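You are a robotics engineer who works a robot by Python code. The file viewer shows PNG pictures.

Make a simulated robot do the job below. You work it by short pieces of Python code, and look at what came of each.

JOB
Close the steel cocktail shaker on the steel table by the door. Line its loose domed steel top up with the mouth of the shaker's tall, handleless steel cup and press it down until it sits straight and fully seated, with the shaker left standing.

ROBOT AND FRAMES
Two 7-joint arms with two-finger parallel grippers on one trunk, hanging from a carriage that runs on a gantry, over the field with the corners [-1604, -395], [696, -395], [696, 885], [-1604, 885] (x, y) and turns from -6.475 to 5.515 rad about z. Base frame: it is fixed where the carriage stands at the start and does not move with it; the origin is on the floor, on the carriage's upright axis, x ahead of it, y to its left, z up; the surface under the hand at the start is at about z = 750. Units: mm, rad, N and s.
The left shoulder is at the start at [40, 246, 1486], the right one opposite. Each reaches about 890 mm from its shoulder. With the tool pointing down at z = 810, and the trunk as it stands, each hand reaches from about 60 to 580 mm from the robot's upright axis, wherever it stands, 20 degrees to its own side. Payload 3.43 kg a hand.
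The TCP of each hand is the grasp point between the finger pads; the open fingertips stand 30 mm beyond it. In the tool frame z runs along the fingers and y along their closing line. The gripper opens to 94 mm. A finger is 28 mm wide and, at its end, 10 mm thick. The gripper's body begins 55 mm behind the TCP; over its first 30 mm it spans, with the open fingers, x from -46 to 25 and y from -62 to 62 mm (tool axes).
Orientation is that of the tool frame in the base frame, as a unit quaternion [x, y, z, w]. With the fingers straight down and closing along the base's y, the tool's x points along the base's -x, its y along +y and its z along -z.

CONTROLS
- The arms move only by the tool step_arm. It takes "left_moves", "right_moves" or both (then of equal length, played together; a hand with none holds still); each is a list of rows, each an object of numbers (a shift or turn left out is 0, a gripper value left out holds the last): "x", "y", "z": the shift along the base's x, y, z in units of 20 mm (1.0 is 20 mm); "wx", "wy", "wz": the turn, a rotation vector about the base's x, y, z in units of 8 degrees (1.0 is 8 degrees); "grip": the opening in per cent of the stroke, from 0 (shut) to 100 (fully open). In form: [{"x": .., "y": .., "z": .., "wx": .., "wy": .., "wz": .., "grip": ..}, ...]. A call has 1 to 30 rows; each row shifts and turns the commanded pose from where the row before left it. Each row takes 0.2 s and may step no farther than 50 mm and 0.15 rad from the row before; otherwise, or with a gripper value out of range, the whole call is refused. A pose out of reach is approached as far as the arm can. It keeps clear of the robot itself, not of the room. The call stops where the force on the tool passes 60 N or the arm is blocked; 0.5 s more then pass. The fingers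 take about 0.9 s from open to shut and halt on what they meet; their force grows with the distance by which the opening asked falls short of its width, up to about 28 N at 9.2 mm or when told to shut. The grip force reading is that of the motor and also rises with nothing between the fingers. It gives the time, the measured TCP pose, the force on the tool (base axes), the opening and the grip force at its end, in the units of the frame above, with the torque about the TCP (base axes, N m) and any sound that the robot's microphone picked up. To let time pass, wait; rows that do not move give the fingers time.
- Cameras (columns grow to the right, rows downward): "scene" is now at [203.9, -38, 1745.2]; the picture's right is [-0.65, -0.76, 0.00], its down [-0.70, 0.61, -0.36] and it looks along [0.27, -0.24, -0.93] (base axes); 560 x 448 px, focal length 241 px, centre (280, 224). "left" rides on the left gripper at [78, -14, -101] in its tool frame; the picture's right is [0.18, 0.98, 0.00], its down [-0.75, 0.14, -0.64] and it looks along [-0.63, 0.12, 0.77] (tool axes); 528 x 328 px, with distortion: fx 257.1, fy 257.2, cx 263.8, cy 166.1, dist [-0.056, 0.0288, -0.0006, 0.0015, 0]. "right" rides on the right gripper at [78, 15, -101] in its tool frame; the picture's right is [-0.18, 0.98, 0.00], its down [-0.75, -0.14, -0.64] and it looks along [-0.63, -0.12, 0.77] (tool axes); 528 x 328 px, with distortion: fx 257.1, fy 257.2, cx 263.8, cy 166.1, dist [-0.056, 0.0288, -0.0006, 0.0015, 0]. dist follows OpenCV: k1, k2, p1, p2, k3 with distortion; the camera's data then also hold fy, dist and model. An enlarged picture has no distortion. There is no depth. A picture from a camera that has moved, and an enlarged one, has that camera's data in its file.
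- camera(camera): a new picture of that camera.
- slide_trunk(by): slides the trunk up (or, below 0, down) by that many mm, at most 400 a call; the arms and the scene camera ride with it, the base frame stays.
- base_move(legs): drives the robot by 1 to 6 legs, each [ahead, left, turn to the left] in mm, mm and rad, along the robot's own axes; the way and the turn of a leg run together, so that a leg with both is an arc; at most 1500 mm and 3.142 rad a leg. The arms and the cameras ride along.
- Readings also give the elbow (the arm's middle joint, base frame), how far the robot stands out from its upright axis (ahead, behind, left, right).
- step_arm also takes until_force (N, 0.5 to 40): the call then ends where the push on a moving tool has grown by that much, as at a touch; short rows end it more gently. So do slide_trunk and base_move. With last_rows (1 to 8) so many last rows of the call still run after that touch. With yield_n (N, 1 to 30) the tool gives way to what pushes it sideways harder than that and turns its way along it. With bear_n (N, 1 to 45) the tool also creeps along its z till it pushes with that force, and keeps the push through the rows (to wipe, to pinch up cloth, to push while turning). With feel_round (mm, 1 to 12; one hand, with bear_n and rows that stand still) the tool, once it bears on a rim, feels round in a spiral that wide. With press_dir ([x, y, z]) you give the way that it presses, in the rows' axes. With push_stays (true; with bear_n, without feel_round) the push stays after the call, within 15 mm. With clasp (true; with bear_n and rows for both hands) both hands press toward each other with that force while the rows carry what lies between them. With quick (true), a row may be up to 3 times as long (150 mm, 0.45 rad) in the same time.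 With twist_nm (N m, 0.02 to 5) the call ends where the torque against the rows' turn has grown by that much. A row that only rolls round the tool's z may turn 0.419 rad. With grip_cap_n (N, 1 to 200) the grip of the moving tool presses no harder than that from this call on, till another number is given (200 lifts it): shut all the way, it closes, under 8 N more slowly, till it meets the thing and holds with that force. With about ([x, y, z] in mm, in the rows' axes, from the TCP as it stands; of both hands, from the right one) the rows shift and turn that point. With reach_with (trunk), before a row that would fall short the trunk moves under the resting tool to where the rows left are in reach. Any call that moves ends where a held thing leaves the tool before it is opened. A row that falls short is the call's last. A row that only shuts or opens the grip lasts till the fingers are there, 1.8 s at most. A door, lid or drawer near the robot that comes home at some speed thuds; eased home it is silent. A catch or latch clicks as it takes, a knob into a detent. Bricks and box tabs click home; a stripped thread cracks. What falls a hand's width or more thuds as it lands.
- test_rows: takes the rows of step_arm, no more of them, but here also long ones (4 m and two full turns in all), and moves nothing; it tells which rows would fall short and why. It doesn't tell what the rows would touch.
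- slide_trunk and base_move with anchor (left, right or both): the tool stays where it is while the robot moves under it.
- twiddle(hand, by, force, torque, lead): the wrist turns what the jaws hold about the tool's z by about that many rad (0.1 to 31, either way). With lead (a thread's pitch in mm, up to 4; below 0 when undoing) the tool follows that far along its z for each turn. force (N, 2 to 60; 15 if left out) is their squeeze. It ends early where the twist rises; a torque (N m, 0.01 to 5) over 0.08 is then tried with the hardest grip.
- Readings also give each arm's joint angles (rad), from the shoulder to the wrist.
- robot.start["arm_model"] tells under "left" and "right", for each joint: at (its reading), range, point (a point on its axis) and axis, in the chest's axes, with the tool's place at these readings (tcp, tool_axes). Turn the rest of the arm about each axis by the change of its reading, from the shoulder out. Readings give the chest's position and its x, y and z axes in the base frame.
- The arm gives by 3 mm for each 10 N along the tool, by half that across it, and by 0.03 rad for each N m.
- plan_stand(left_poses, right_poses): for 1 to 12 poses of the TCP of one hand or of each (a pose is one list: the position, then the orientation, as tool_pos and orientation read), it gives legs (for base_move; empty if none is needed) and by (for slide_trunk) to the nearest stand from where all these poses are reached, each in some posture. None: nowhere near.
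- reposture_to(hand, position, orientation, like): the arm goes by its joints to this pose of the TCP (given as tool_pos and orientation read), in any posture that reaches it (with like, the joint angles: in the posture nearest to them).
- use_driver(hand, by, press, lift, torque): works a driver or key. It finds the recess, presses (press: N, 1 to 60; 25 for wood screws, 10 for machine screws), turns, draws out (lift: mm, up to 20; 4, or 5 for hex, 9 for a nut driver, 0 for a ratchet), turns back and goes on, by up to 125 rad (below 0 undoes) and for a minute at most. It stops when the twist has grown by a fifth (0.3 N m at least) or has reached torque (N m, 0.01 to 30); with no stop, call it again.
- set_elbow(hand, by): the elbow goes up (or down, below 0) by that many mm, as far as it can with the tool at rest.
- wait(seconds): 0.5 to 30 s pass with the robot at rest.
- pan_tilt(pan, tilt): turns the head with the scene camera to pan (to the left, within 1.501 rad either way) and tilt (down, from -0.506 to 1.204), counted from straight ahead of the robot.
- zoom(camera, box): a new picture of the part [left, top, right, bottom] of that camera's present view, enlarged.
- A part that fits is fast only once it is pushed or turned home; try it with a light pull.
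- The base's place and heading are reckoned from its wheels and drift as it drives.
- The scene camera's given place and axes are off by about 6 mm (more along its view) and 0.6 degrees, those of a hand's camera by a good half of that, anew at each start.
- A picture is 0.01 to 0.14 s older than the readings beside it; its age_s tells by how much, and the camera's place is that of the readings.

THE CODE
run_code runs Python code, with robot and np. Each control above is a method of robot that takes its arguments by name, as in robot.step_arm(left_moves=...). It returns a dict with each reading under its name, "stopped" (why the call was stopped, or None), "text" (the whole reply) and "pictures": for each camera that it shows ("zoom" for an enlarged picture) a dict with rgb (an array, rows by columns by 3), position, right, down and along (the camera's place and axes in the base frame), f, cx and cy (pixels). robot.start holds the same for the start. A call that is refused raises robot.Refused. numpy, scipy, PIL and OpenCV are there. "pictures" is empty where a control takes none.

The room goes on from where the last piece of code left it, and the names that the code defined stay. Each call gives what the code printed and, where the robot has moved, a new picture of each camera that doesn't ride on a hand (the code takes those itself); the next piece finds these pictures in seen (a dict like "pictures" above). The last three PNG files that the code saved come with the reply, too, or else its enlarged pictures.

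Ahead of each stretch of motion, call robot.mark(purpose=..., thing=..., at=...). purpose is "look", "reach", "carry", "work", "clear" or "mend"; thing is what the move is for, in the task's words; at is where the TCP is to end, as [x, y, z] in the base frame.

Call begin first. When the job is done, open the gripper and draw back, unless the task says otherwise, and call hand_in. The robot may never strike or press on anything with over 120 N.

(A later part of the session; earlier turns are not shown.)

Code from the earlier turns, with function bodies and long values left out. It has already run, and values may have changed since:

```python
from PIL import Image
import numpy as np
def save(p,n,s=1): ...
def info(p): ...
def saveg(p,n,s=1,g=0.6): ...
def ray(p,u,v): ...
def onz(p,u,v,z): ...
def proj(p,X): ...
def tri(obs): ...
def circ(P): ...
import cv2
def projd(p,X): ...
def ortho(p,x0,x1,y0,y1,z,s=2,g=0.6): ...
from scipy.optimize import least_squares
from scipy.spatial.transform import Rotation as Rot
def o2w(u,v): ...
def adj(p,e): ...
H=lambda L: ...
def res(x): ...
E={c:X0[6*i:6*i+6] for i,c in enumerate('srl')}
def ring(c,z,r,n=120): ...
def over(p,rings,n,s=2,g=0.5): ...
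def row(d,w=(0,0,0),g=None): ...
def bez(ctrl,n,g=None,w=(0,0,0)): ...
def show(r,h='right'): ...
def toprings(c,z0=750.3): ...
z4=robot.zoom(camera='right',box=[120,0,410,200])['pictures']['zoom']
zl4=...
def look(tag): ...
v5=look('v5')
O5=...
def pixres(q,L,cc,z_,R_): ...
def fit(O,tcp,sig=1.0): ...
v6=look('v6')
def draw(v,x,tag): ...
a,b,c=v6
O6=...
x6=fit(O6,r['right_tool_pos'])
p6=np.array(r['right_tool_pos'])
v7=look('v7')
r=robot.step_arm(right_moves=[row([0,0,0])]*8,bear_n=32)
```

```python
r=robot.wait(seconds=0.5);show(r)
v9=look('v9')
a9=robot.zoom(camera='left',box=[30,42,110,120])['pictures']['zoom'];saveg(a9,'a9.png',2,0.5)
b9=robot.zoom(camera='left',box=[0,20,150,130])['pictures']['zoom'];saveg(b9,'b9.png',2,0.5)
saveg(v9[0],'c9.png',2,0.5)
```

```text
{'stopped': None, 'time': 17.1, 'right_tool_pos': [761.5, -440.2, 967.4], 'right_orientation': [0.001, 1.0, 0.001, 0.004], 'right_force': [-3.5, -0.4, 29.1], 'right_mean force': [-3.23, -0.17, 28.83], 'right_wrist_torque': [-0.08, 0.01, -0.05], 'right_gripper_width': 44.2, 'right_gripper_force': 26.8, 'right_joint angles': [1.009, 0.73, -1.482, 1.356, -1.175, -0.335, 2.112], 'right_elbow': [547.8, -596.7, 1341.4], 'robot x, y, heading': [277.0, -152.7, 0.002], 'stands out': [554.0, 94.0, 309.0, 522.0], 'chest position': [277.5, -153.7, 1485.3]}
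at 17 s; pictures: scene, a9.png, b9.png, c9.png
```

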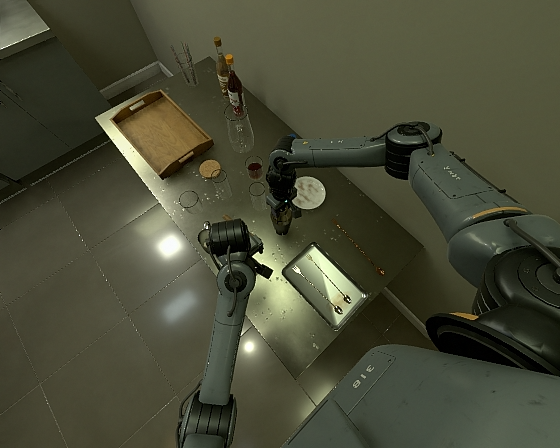

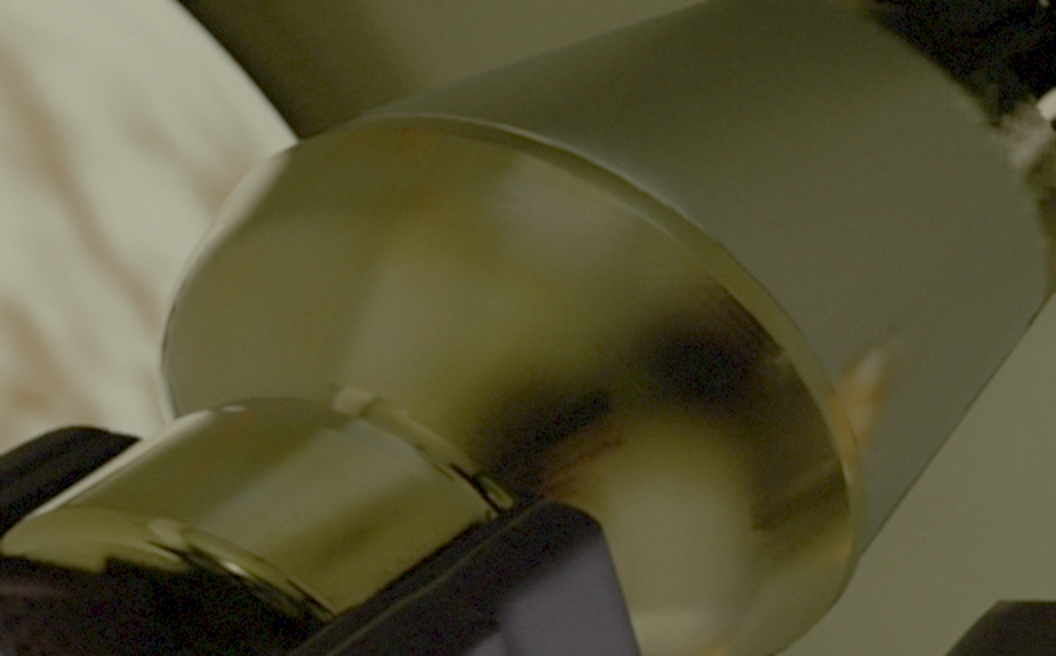

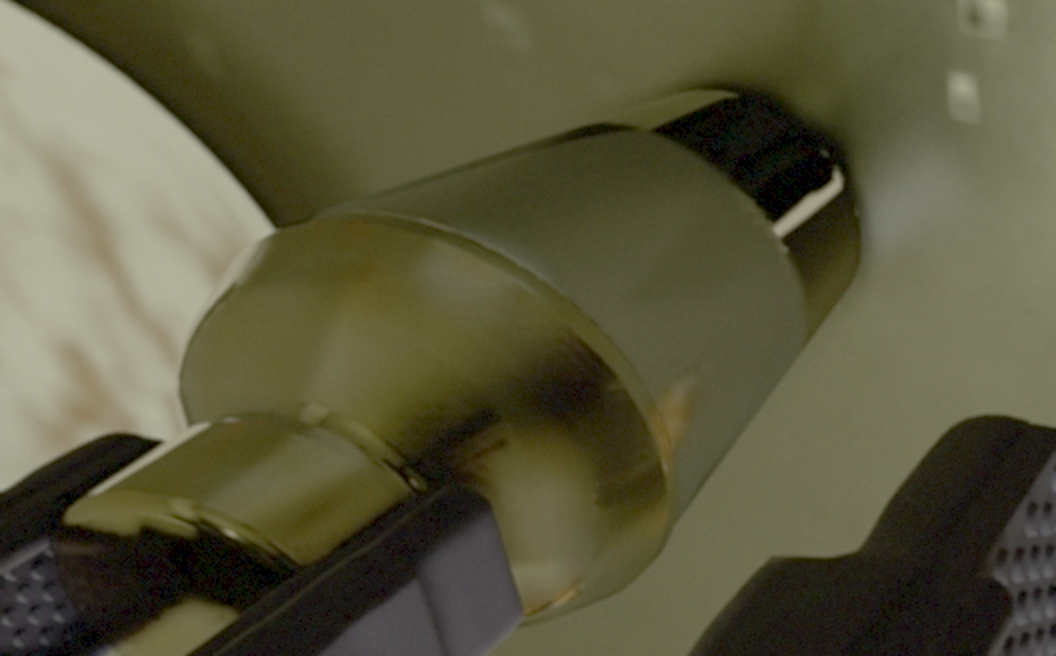

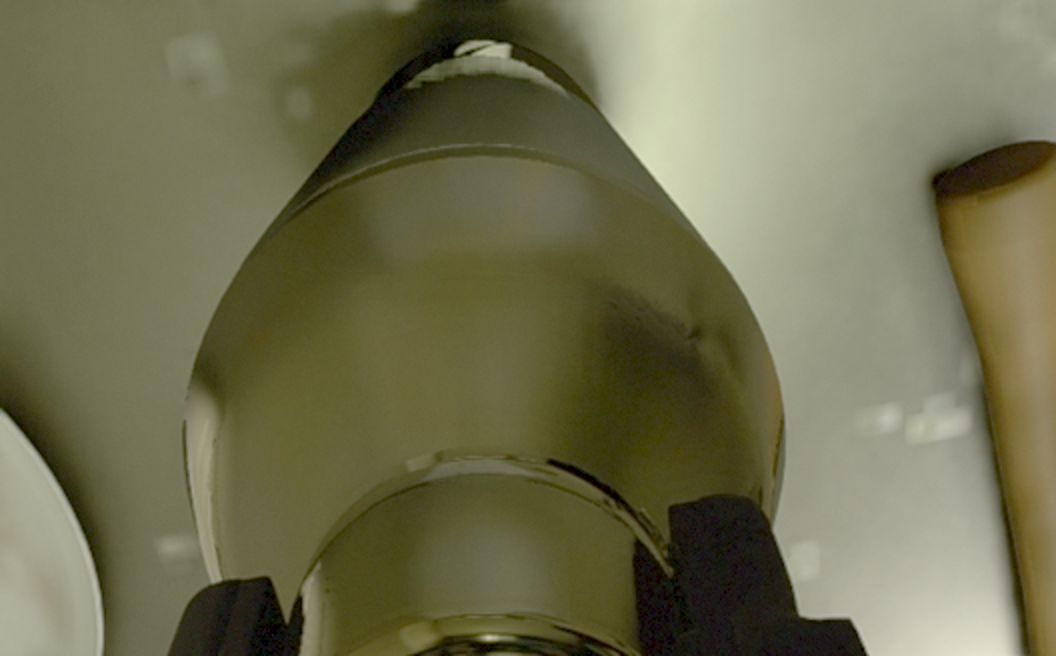

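```python
def unwrap(p,c,R_,z0,z1,t0,t1,sz=8,st=6,g=0.5):
    th=np.radians(np.arange(t0,t1,1/st));zz=np.arange(z1,z0,-1/sz);Tt,Z=np.meshgrid(th,zz)
    uv=projd(p,np.c_[c[0]+R_*np.cos(Tt.ravel()),c[1]+R_*np.sin(Tt.ravel()),Z.ravel()]).astype(np.float32)
    a=((np.array(p['rgb'])/255.)**g).astype(np.float32)
    im=cv2.remap(a,uv[:,0].reshape(Z.shape),uv[:,1].reshape(Z.shape),cv2.INTER_CUBIC)
    im=cv2.GaussianBlur(im,(0,0),sigmaX=4,sigmaY=0.3)
    im=np.clip((im-0.15)/0.4,0,1);im=(im*255).astype(np.uint8).copy()
    for z_ in range(int(np.ceil(z0)),int(z1)+1):
        y=int((z1-z_)*sz)
        for x0_ in (0,im.shape[1]//2): cv2.line(im,(x0_,y),(x0_+(12 if z_%5==0 else 5),y),(255,0,0),1)
        if z_%5==0: cv2.putText(im,str(z_),(14,y+4),0,0.4,(255,255,255),1)
    return im
cc=[755.7,-437.1];eL=E['l']+np.r_[x6[16:19],0,0,0]
ims=[unwrap(adj(v5[1],eL),[754.2,-437.1],42.3,925,957,65,215)]+[unwrap(adj(v[1],eL),cc,42.3,890,922,65,215) for v in (v6,v7,v9)]
Image.fromarray(np.vstack(ims)).save('u.png')
ims=[unwrap(adj(v[2],E['s']),cc,42.3,885,925,65,215,sz=6) for v in (v6,v7,v9)]
Image.fromarray(np.vstack(ims)).save('us.png')
a=np.array(zl4['rgb']).astype(np.float32)/255;a=cv2.GaussianBlur(a,(0,0),0.8)**0.5;a=np.clip((a-0.2)/0.3,0,1)
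Image.fromarray((a*255).astype(np.uint8)).crop((20,30,340,320)).resize((1120,1015),Image.BICUBIC).save('e.png')
```

```text
at 17 s; pictures: u.png, us.png, e.png
```

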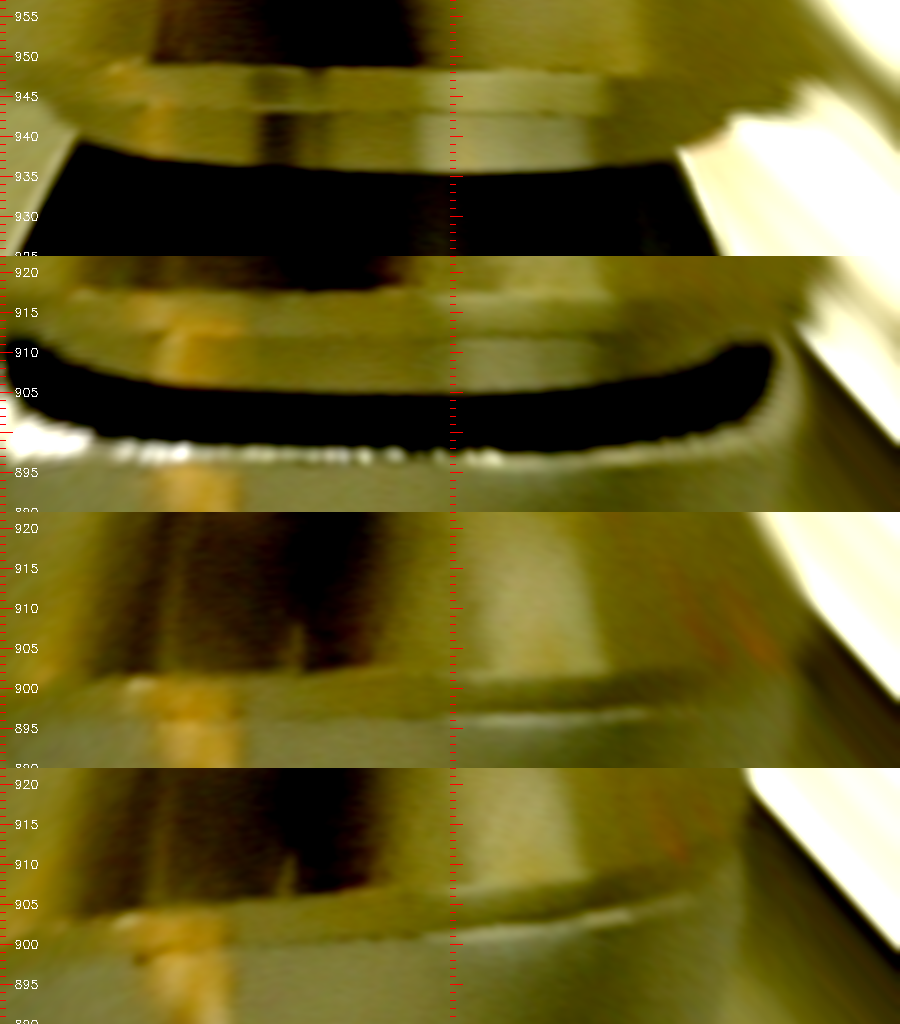

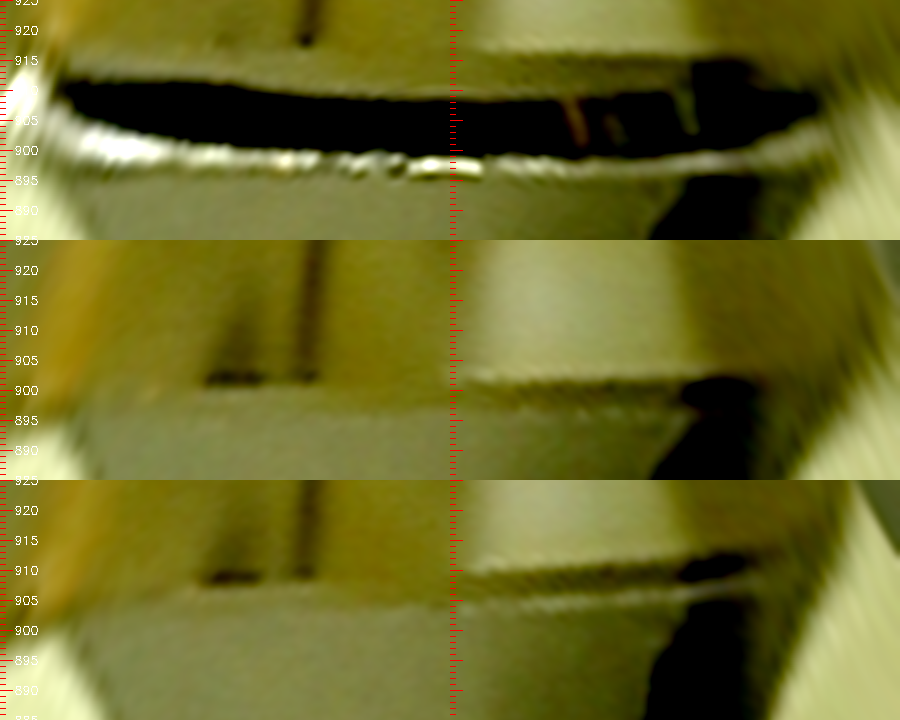

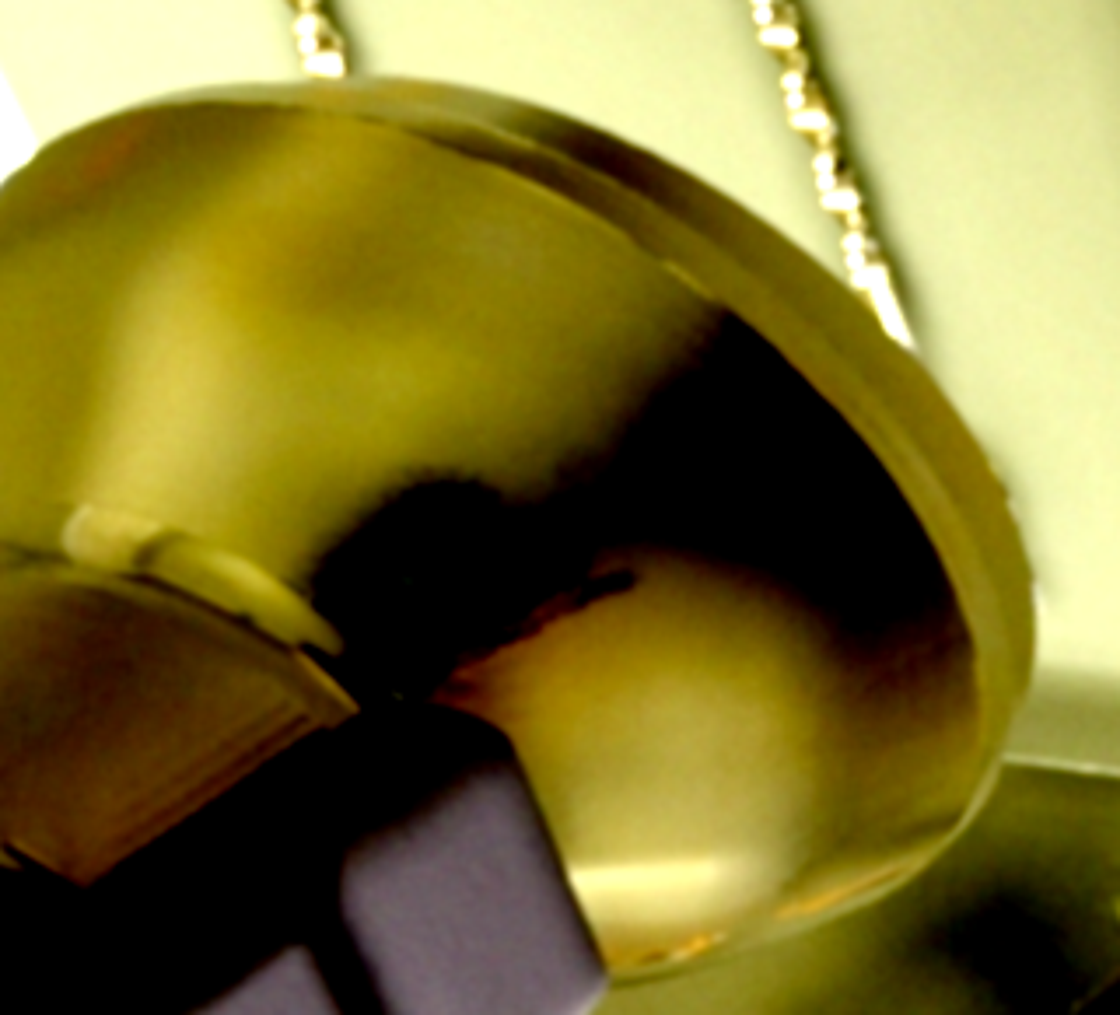

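```python
robot.mark(purpose='work',thing='domed steel top',at=[757,-439,971])
r=robot.step_arm(right_moves=[row([0,0,2])]*3);show(r)
fz=r['right_force'][2];zn=r['right_tool_pos'][2]
dz=max(0,970.5-zn)+max(0,fz)*0.3
print(dz)
if dz>0.8:
    r=robot.step_arm(right_moves=[row([0,0,dz/3])]*3+[row([0,0,0])]*3);print(r['text'])
v10=look('v10')
b10=robot.zoom(camera='left',box=[0,20,150,130])['pictures']['zoom']
ims=[unwrap(adj(v[1],eL),cc,42.3,890,922,65,215) for v in (v7,v9,v10)]
saveg(v10[0],'c10.png',2,0.5);saveg(b10,'b10.png',2,0.5);Image.fromarray(np.vstack(ims)).save('u.png')
```

```text
{'stopped': None, 'time': 18.0, 'right_tool_pos': [760.7, -439.4, 967.0], 'right_orientation': [0.0, 1.0, 0.001, 0.007], 'right_force': [-2.3, -0.5, 14.4], 'right_wrist_torque': [-0.12, -0.27, 0.0], 'right_gripper_width': 44.2, 'right_gripper_force': 26.6, 'right_joint angles': [1.005, 0.735, -1.48, 1.367, -1.171, -0.346, 2.114], 'right_elbow': [550.2, -600.8, 1342.9], "right joints allow a turn about the tool's z of": [1.047, -5.585], 'robot x, y, heading': [277.0, -152.7, 0.002], 'stands out': [552.0, 94.0, 309.0, 524.0], 'chest position': [277.2, -153.4, 1485.1]}
7.82
time: 19.3
left_tool_pos: [664.7, -214.7, 1096.9]
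left_orientation: [-0.001, 1.0, -0.001, 0.0]
left_force: [-0.1, 0.4, 0.6]
left_mean force: [-0.26, 0.34, -0.31]
left_wrist_torque: [-0.01, -0.02, -0.01]
left_gripper_width: 93.9
left_gripper_force: 0.1
left_joint angles: [0.295, -0.106, -0.862, 1.705, 0.377, -2.005, 0.511]
left_elbow: [433.0, 34.9, 1172.8]
right_tool_pos: [757.2, -439.9, 968.4]
right_orientation: [-0.001, 1.0, 0.001, 0.001]
right_force: [-0.1, -0.2, -1.0]
right_mean force: [0.34, -0.29, -0.81]
right_wrist_torque: [0.0, -0.02, 0.02]
right_gripper_width: 44.2
right_gripper_force: 27.1
right_joint angles: [1.007, 0.737, -1.477, 1.365, -1.185, -0.335, 2.114]
right_elbow: [547.8, -602.8, 1343.6]
right joints allow a turn about the tool's z of: [1.047, -5.585]
trunk travel left (down, up): [-639.0, 142.0]
robot x, y, heading: [277.0, -152.7, 0.002]
stands out: [552.0, 94.0, 310.0, 524.0]
chest position: [276.7, -152.6, 1485.7]
chest axes: [[1.0, 0.0015, 0.0], [-0.0015, 1.0, 0.0], [0.0, 0.0, 1.0]]
head pan, tilt: [-0.714, 1.201]
at 19 s; pictures: scene, c10.png, b10.png, u.png
```

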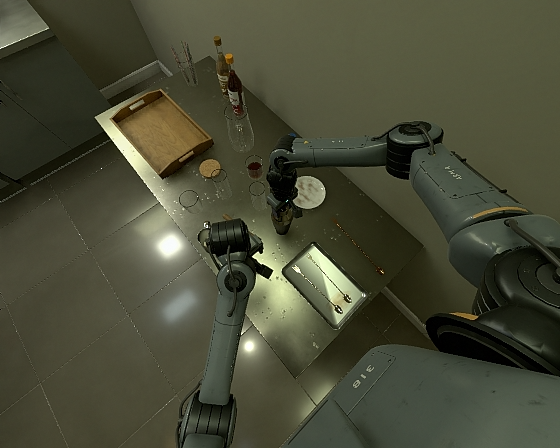

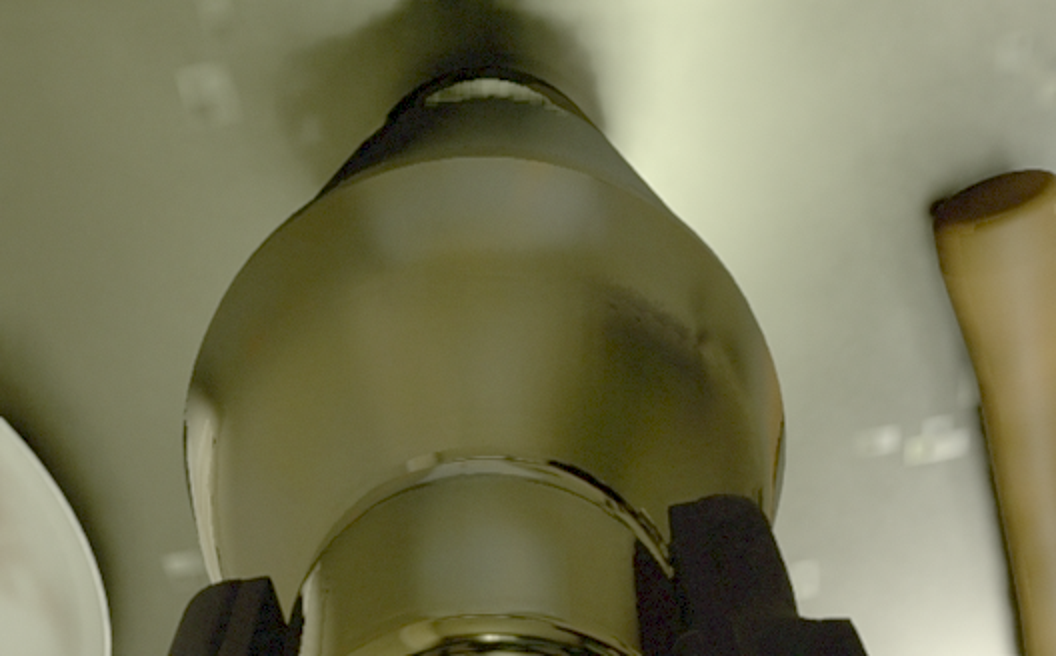

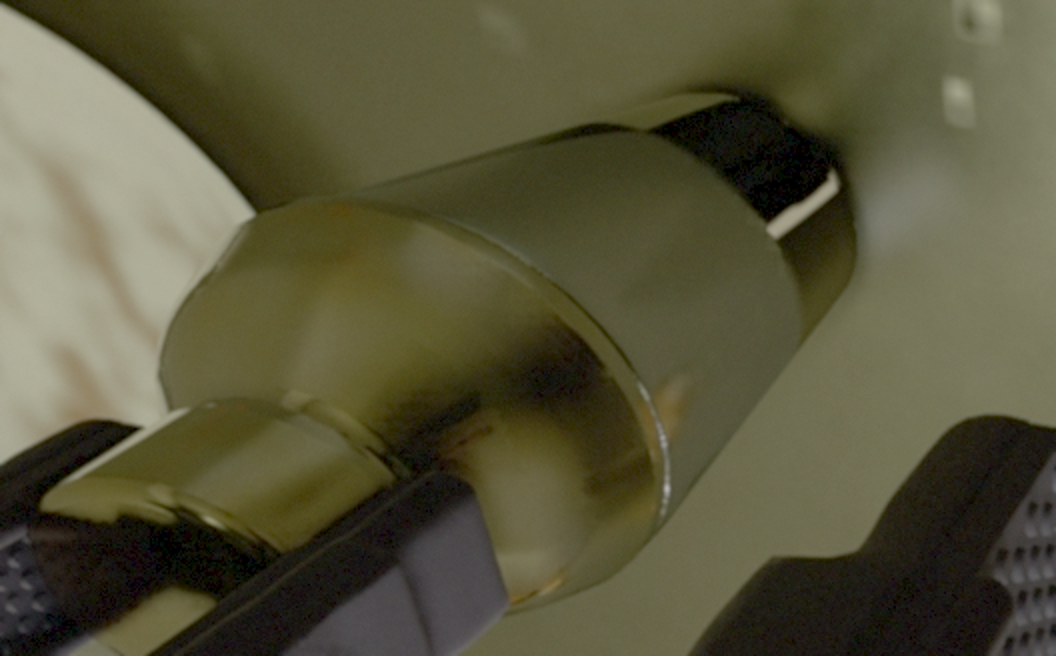

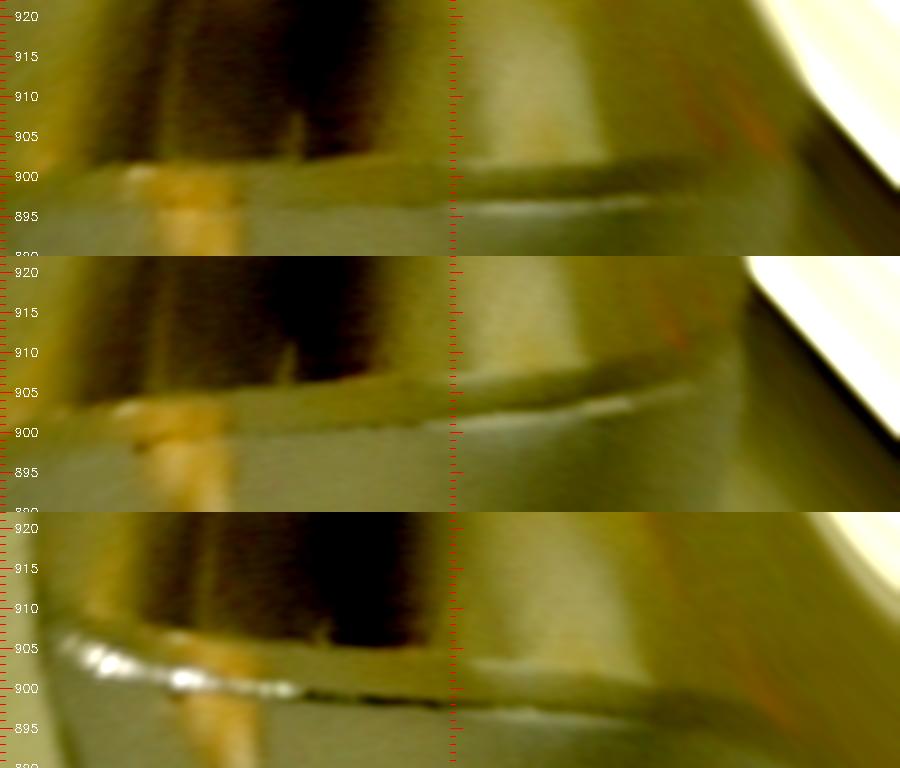

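```python
z10=robot.zoom(camera='right',box=[120,0,410,200])['pictures']['zoom']
def g8(p,g=0.5): return (255*(np.array(p['rgb'])/255.)**g).astype(np.uint8)
A=np.hstack([g8(z4)[40:320,150:370],g8(z10)[40:320,150:370]])
Image.fromarray(cv2.resize(A,None,fx=3,fy=3,interpolation=cv2.INTER_CUBIC)).save('cmp.png')
saveg(v10[1],'l10.png',2,0.5);saveg(v10[2],'s10.png',2,0.5)
M=robot.start['arm_model']['right']
def fk(q):
    R=np.eye(3);t=np.zeros(3)
    for i in range(7):
        Ri=Rot.from_rotvec(np.array(M['axis'][i])*(q[i]-M['at'][i])).as_matrix();pt=np.array(M['point'][i])
        t=t+R@(pt-Ri@pt);R=R@Ri
    return (R@np.array(M['tcp'])+t).round(1),Rot.from_matrix(R).as_rotvec().round(4)
for q in ([1.037,0.756,-1.478,1.414,-1.222,-0.326,2.152],[1.016,0.737,-1.485,1.374,-1.189,-0.332,2.122],[1.009,0.730,-1.482,1.356,-1.175,-0.335,2.112],[1.005,0.735,-1.480,1.367,-1.171,-0.346,2.114],[1.007,0.737,-1.477,1.365,-1.185,-0.335,2.114]): print(fk(q))
for v in (v5,v6,v7,v9,v10): print(v[0]['position'],v[0]['along'],v[1]['position'],v[2]['position'],v[2]['cx'],v[2]['cy'])
```

```text
(array([ 479.6, -286.6, -499. ]), array([ 0.0037,  0.0012, -0.0001]))
(array([ 480. , -286.1, -514.2]), array([ 0.0023, -0.    ,  0.0027]))
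(array([ 483.1, -286.2, -518.3]), array([ 0.0036, -0.0068, -0.0029]))
(array([ 482.2, -286.5, -518.4]), array([ 0.    , -0.0137, -0.0017]))
(array([ 480.3, -288.1, -516.8]), array([ 0.0025, -0.0006, -0.0017]))
[ 676.6 -424.5 1117.9] [ 0.631  -0.1168 -0.7669] [ 586.9 -227.9 1195.9] [ 480.8 -190.5 1745.3] 261.3 336.0
[ 678.4 -423.4 1087.8] [ 0.6308 -0.1152 -0.7674] [ 586.9 -227.9 1195.8] [ 480.8 -190.5 1745.3] 261.3 345.3
[ 678.7 -423.8 1072.6] [ 0.632  -0.1136 -0.7666] [ 587.  -227.9 1195.8] [ 480.9 -190.5 1745.3] 270.7 345.3
[ 682.4 -423.4 1068.4] [ 0.6376 -0.1181 -0.7612] [ 588.3 -228.4 1196.2] [ 481.4 -191.  1745.6] 270.7 345.3
[ 677.5 -425.1 1068.2] [ 0.631  -0.1165 -0.767 ] [ 587.2 -228.5 1195.9] [ 480.9 -190.5 1745.3] 261.3 345.3
at 19 s; pictures: cmp.png, l10.png, s10.png
```

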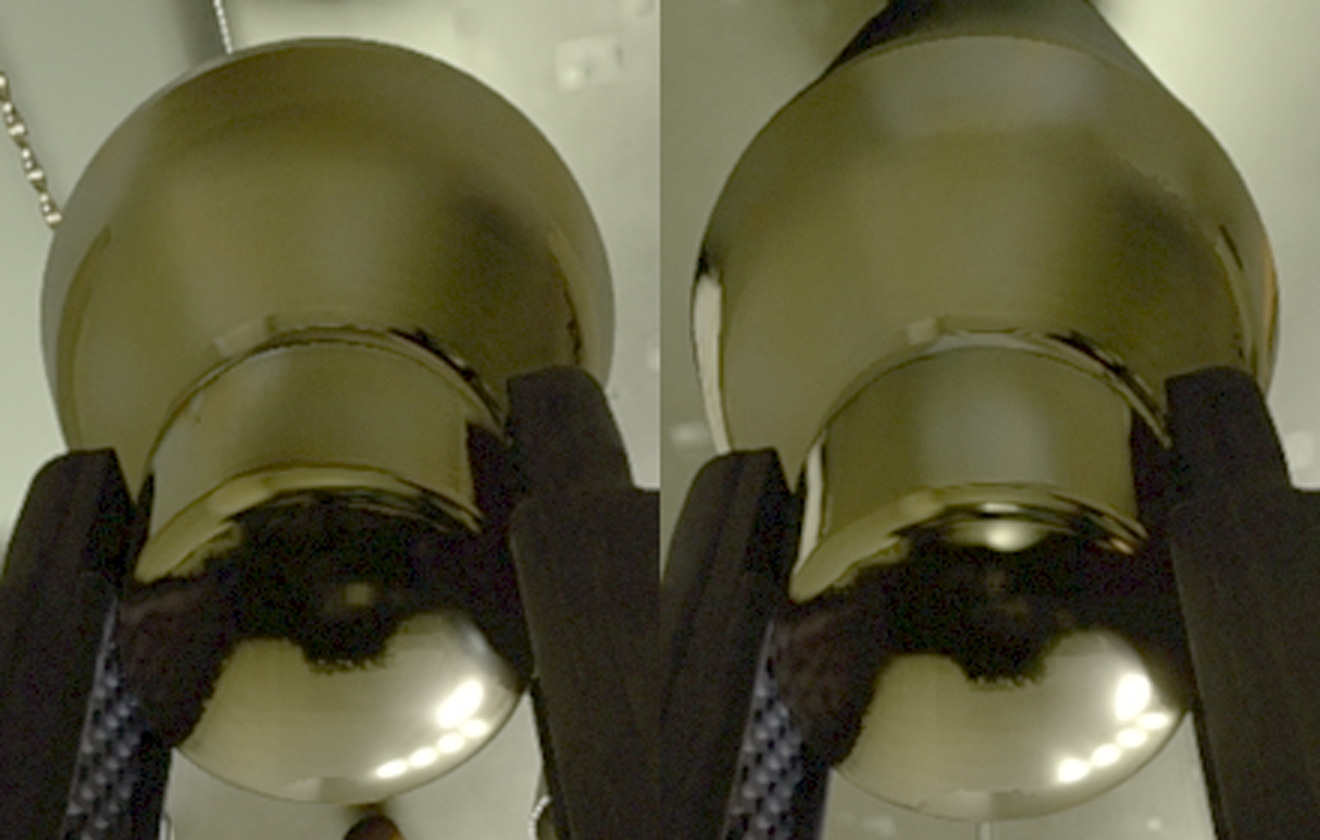

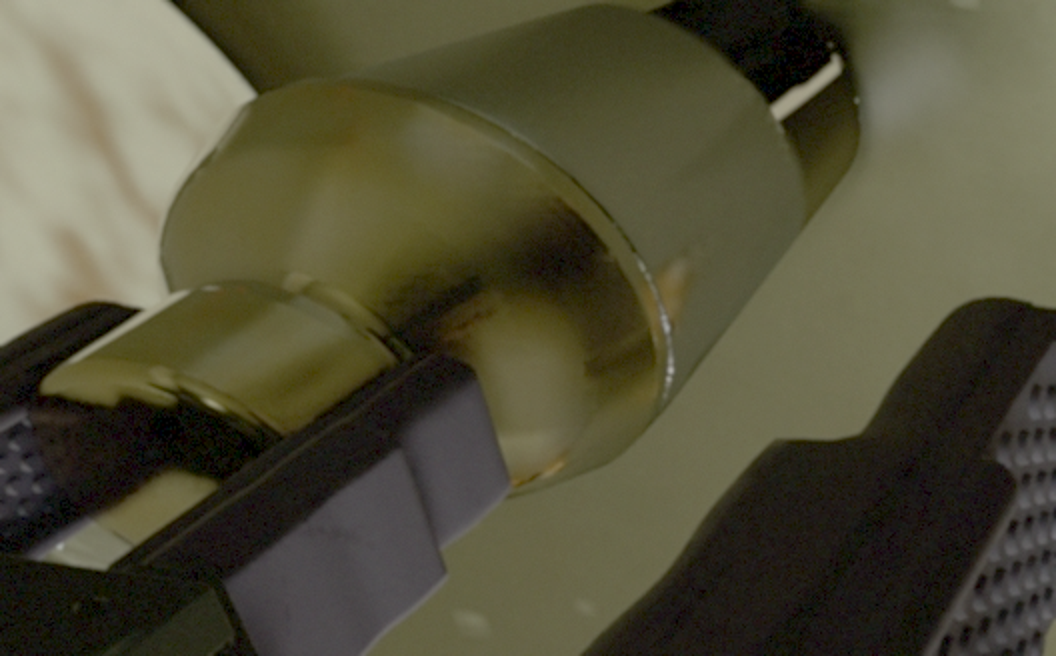

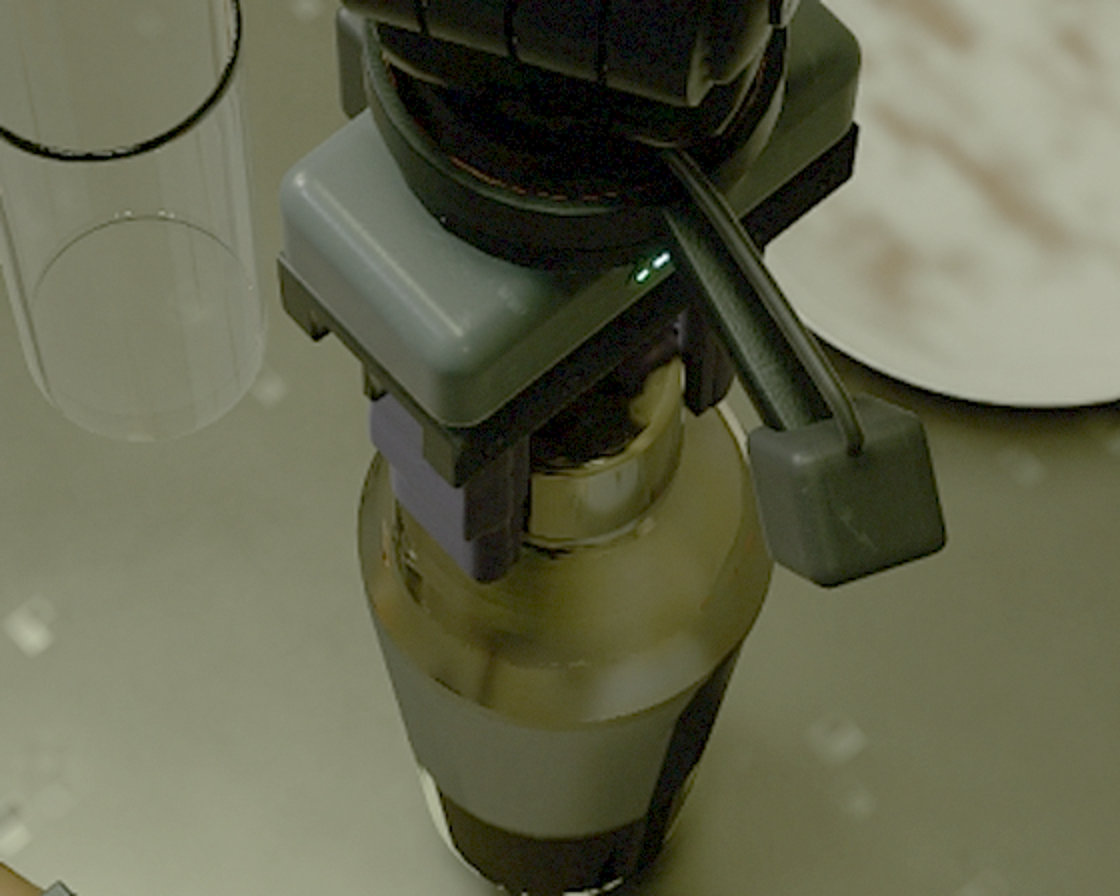

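```python
q4=adj(z4,E['r']);c0=np.array(q4['position'])+np.array([755.68,-437.06,0])-adj(v6[0],E['r'])['position']
zf_=c0[2]+917.3
def feats(dx,dz,th):
    R=Rot.from_rotvec([0,th,0]).as_matrix();o=np.array([c0[0],c0[1],zf_])
    f=lambda z,R_:proj(q4,(ring(c0,z,R_,720)-o)@R.T+o+[dx,0,dz])*3
    a=f(zf_,42.3);b=f(zf_+44,22.5);c_=f(zf_+70,22);d=f(zf_+75,21.5)
    return np.array([a[:,1].min(),np.ptp(a[:,0]),b[:,1].min(),c_[:,1].min(),d[:,1].max()])
print(feats(0,0,0)-[120,0,120,120,120])
d=np.array([36-47,588-574,350-343,486-467,822-802])
S=least_squares(lambda x:feats(*x)-feats(0,0,0)-d,[0,0,0],x_scale=[1,1,.01]);print(S.x,S.fun,np.sqrt(np.diag(np.linalg.inv(S.jac.T@S.jac))))
# cup shift relative to the table
def shift(p,q,box):
    x0,y0,x1,y1=[b//2 for b in box];A=cv2.cvtColor(g8(p),cv2.COLOR_RGB2GRAY).astype(np.float32);B=cv2.cvtColor(g8(q),cv2.COLOR_RGB2GRAY).astype(np.float32)
    W=np.array([[1,0,x0],[0,1,y0]],np.float32)
    _,W=cv2.findTransformECC(A[y0:y1,x0:x1],B,W,cv2.MOTION_TRANSLATION,(3,200,1e-6),None,7)
    return (W[:,2]-[x0,y0]).round(2)
for nm,v in (('v7',v7),('v9',v9),('v10',v10)):
    print(nm,'table',shift(v6[1],v[1],(440,590,600,650)),'plate',shift(v6[1],v[1],(20,20,150,200)),'cupbot',shift(v6[1],v[1],(660,10,870,130)))
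```

```text
[ 40.5903 579.6703 337.4828 459.8624 827.1038]
[-2.236   3.86    0.0246] [ 0.4402  1.0049  0.2011  0.0833 -0.7101] [0.1191 0.207  0.0025]
v7 table [-0.06 -0.25] plate [-0.04 -0.33] cupbot [ 0.02 -0.18]
v9 table [ 2.65 -2.26] plate [ 2.88 -3.33] cupbot [ 0.56 -2.48]
v10 table [ 0.69 -1.02] plate [ 1.05 -0.95] cupbot [-1.78 -1.6 ]
at 19 s; pictures: none, as the robot has not moved
```

```python
robot.mark(purpose='work',thing='domed steel top',at=[757,-439.5,1000])
rows=[row([0.3,0,3]),row([0,0,6],[0,-0.005,0]),row([0,0,9],[0,-0.008,0]),row([0,0,9],[0,-0.007,0]),row([0,0,5],[0,-0.004,0])]
r=robot.step_arm(right_moves=rows,until_force=2.5);print(r['text'])
v11=look('v11')
```

```text
time: 21.2
left_tool_pos: [664.7, -214.5, 1096.5]
left_orientation: [-0.001, 1.0, -0.001, 0.0]
left_force: [-0.2, 0.7, 0.5]
left_wrist_torque: [0.03, 0.02, 0.01]
left_gripper_width: 93.9
left_gripper_force: 0.1
left_joint angles: [0.295, -0.106, -0.862, 1.705, 0.379, -2.005, 0.511]
left_elbow: [433.0, 34.9, 1172.8]
right_tool_pos: [757.6, -438.7, 1000.6]
right_orientation: [-0.001, 1.0, 0.003, 0.013]
right_force: [0.0, -0.3, -0.4]
right_wrist_torque: [-0.03, -0.01, 0.0]
right_gripper_width: 44.2
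right_gripper_force: 26.4
right_joint angles: [1.035, 0.787, -1.443, 1.471, -1.239, -0.351, 2.169]
right_elbow: [543.7, -614.4, 1358.7]
right joints allow a turn about the tool's z of: [0.873, -5.585]
trunk travel left (down, up): [-639.0, 142.0]
robot x, y, heading: [277.0, -152.7, 0.002]
stands out: [548.0, 94.0, 310.0, 538.0]
chest position: [276.7, -152.5, 1485.7]
chest axes: [[1.0, 0.0015, 0.0], [-0.0015, 1.0, 0.0001], [0.0, -0.0001, 1.0]]
head pan, tilt: [-0.714, 1.201]
at 21 s; pictures: scene, v11r.png, v11l.png, v11s.png
```

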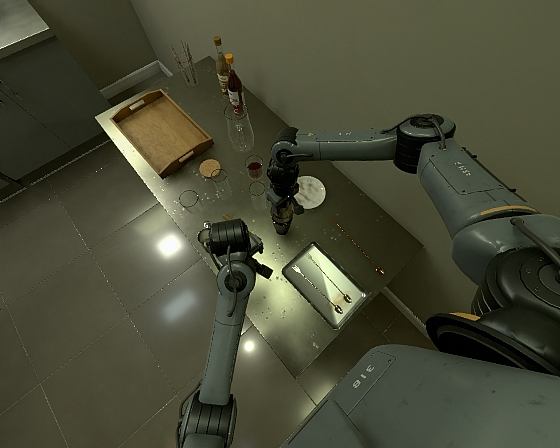

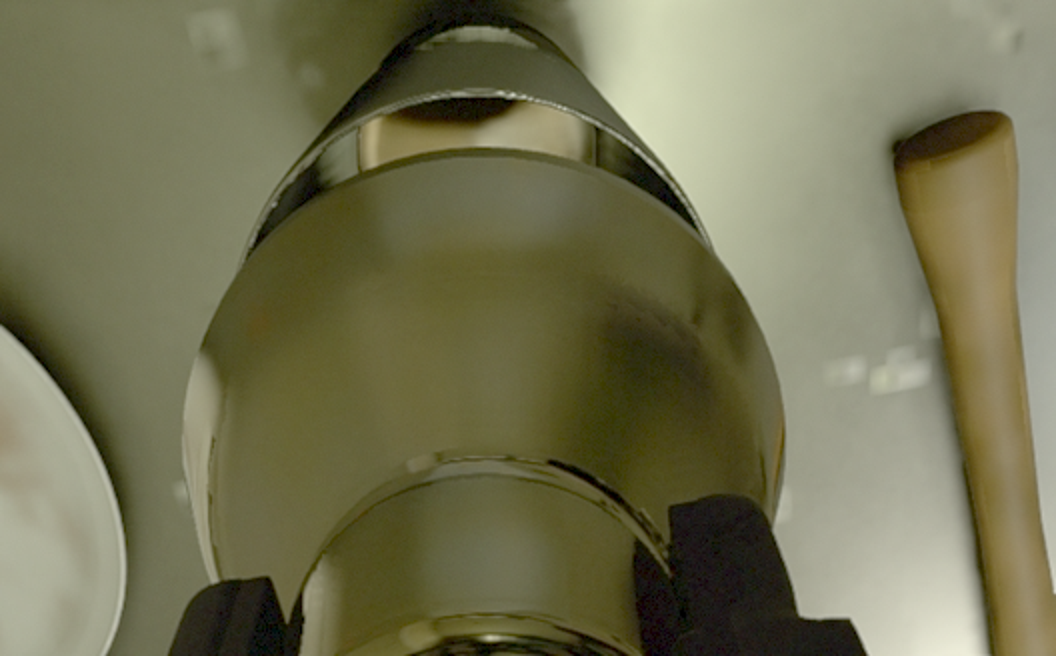

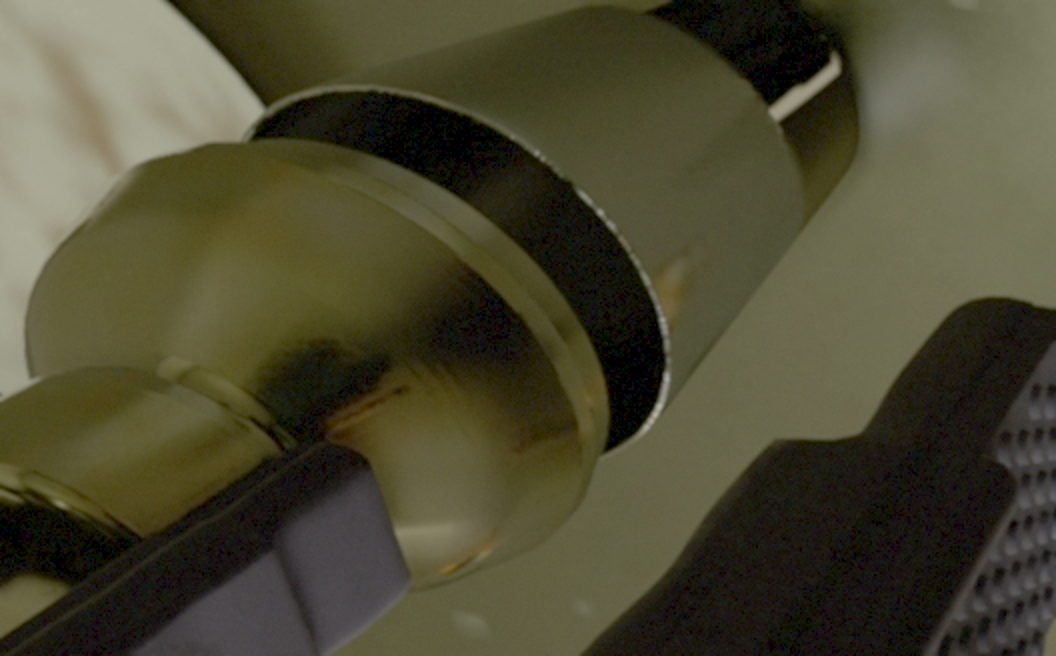

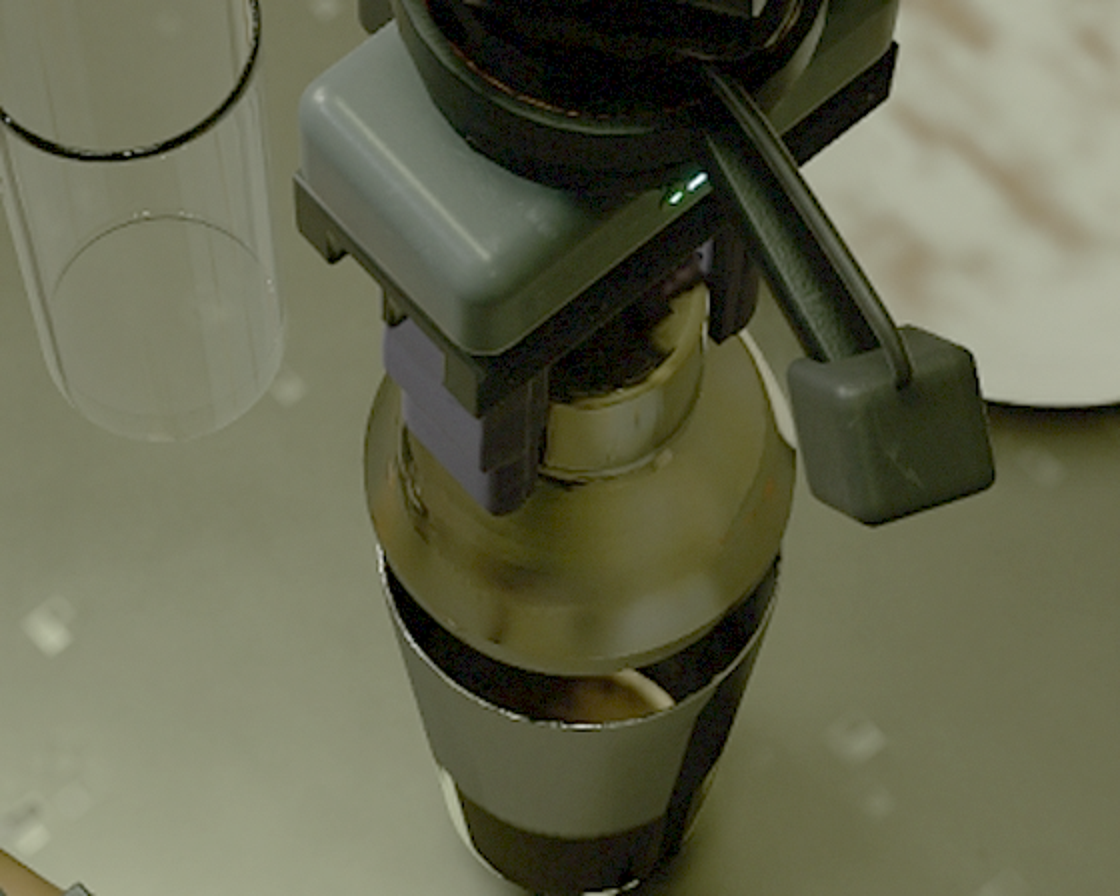

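```python
a,b,c=v11
O11={'rim':[('r',a,H([(248,248),(268,207),(300,167),(340,133),(390,108),(440,95),(480,93),(530,99),(580,116),(630,147),(670,185),(706,240)])),
('l',b,H([(246,138),(270,110),(310,92),(355,88),(420,97),(480,119),(538,154),(590,200),(628,248),(655,298),(668,355),(662,403),(645,430),(612,451)])),
('s',c,H([(379,550),(400,626),(442,676),(500,710),(582,726),(660,711),(720,672),(762,615),(778,565)]))],
'fl':[('r',a,H([(182,440),(196,362),(232,284),(275,232),(330,191),(485,154),(670,208),(715,254),(755,316),(778,380),(786,445)])),
('l',b,H([(135,166),(200,146),(270,155),(330,178),(400,218),(470,270),(530,335),(570,405),(586,465),(580,505)])),
('s',c,H([(363,465),(372,408),(374,532),(402,587),(796,473),(786,532),(781,400)]))],
'pl':[('r',a,H([(430,151),(485,148),(550,155)])),('l',b,H([(290,138),(350,149),(400,167),(450,194),(500,231),(545,276),(580,327),(602,378),(609,425)])),
('s',c,H([(465,644),(520,668),(585,676),(650,663),(712,630)]))]}
x11=fit(O11,r['right_tool_pos']);draw(v11,x11,'11')
```

```text
cup [ 755.55 -438.43  890.89   41.12] top [ 755.71 -437.67  931.45   42.68  915.29   39.59] offset [-0.16 -0.75] cams [-1.1  0.7  0.1  0.  -0.   0.   0.2  0.9 -2.9] rms 1.5
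sd off [np.float64(0.14), np.float64(0.11)]
at 21 s; pictures: s11.png, r11.png, l11.png
```

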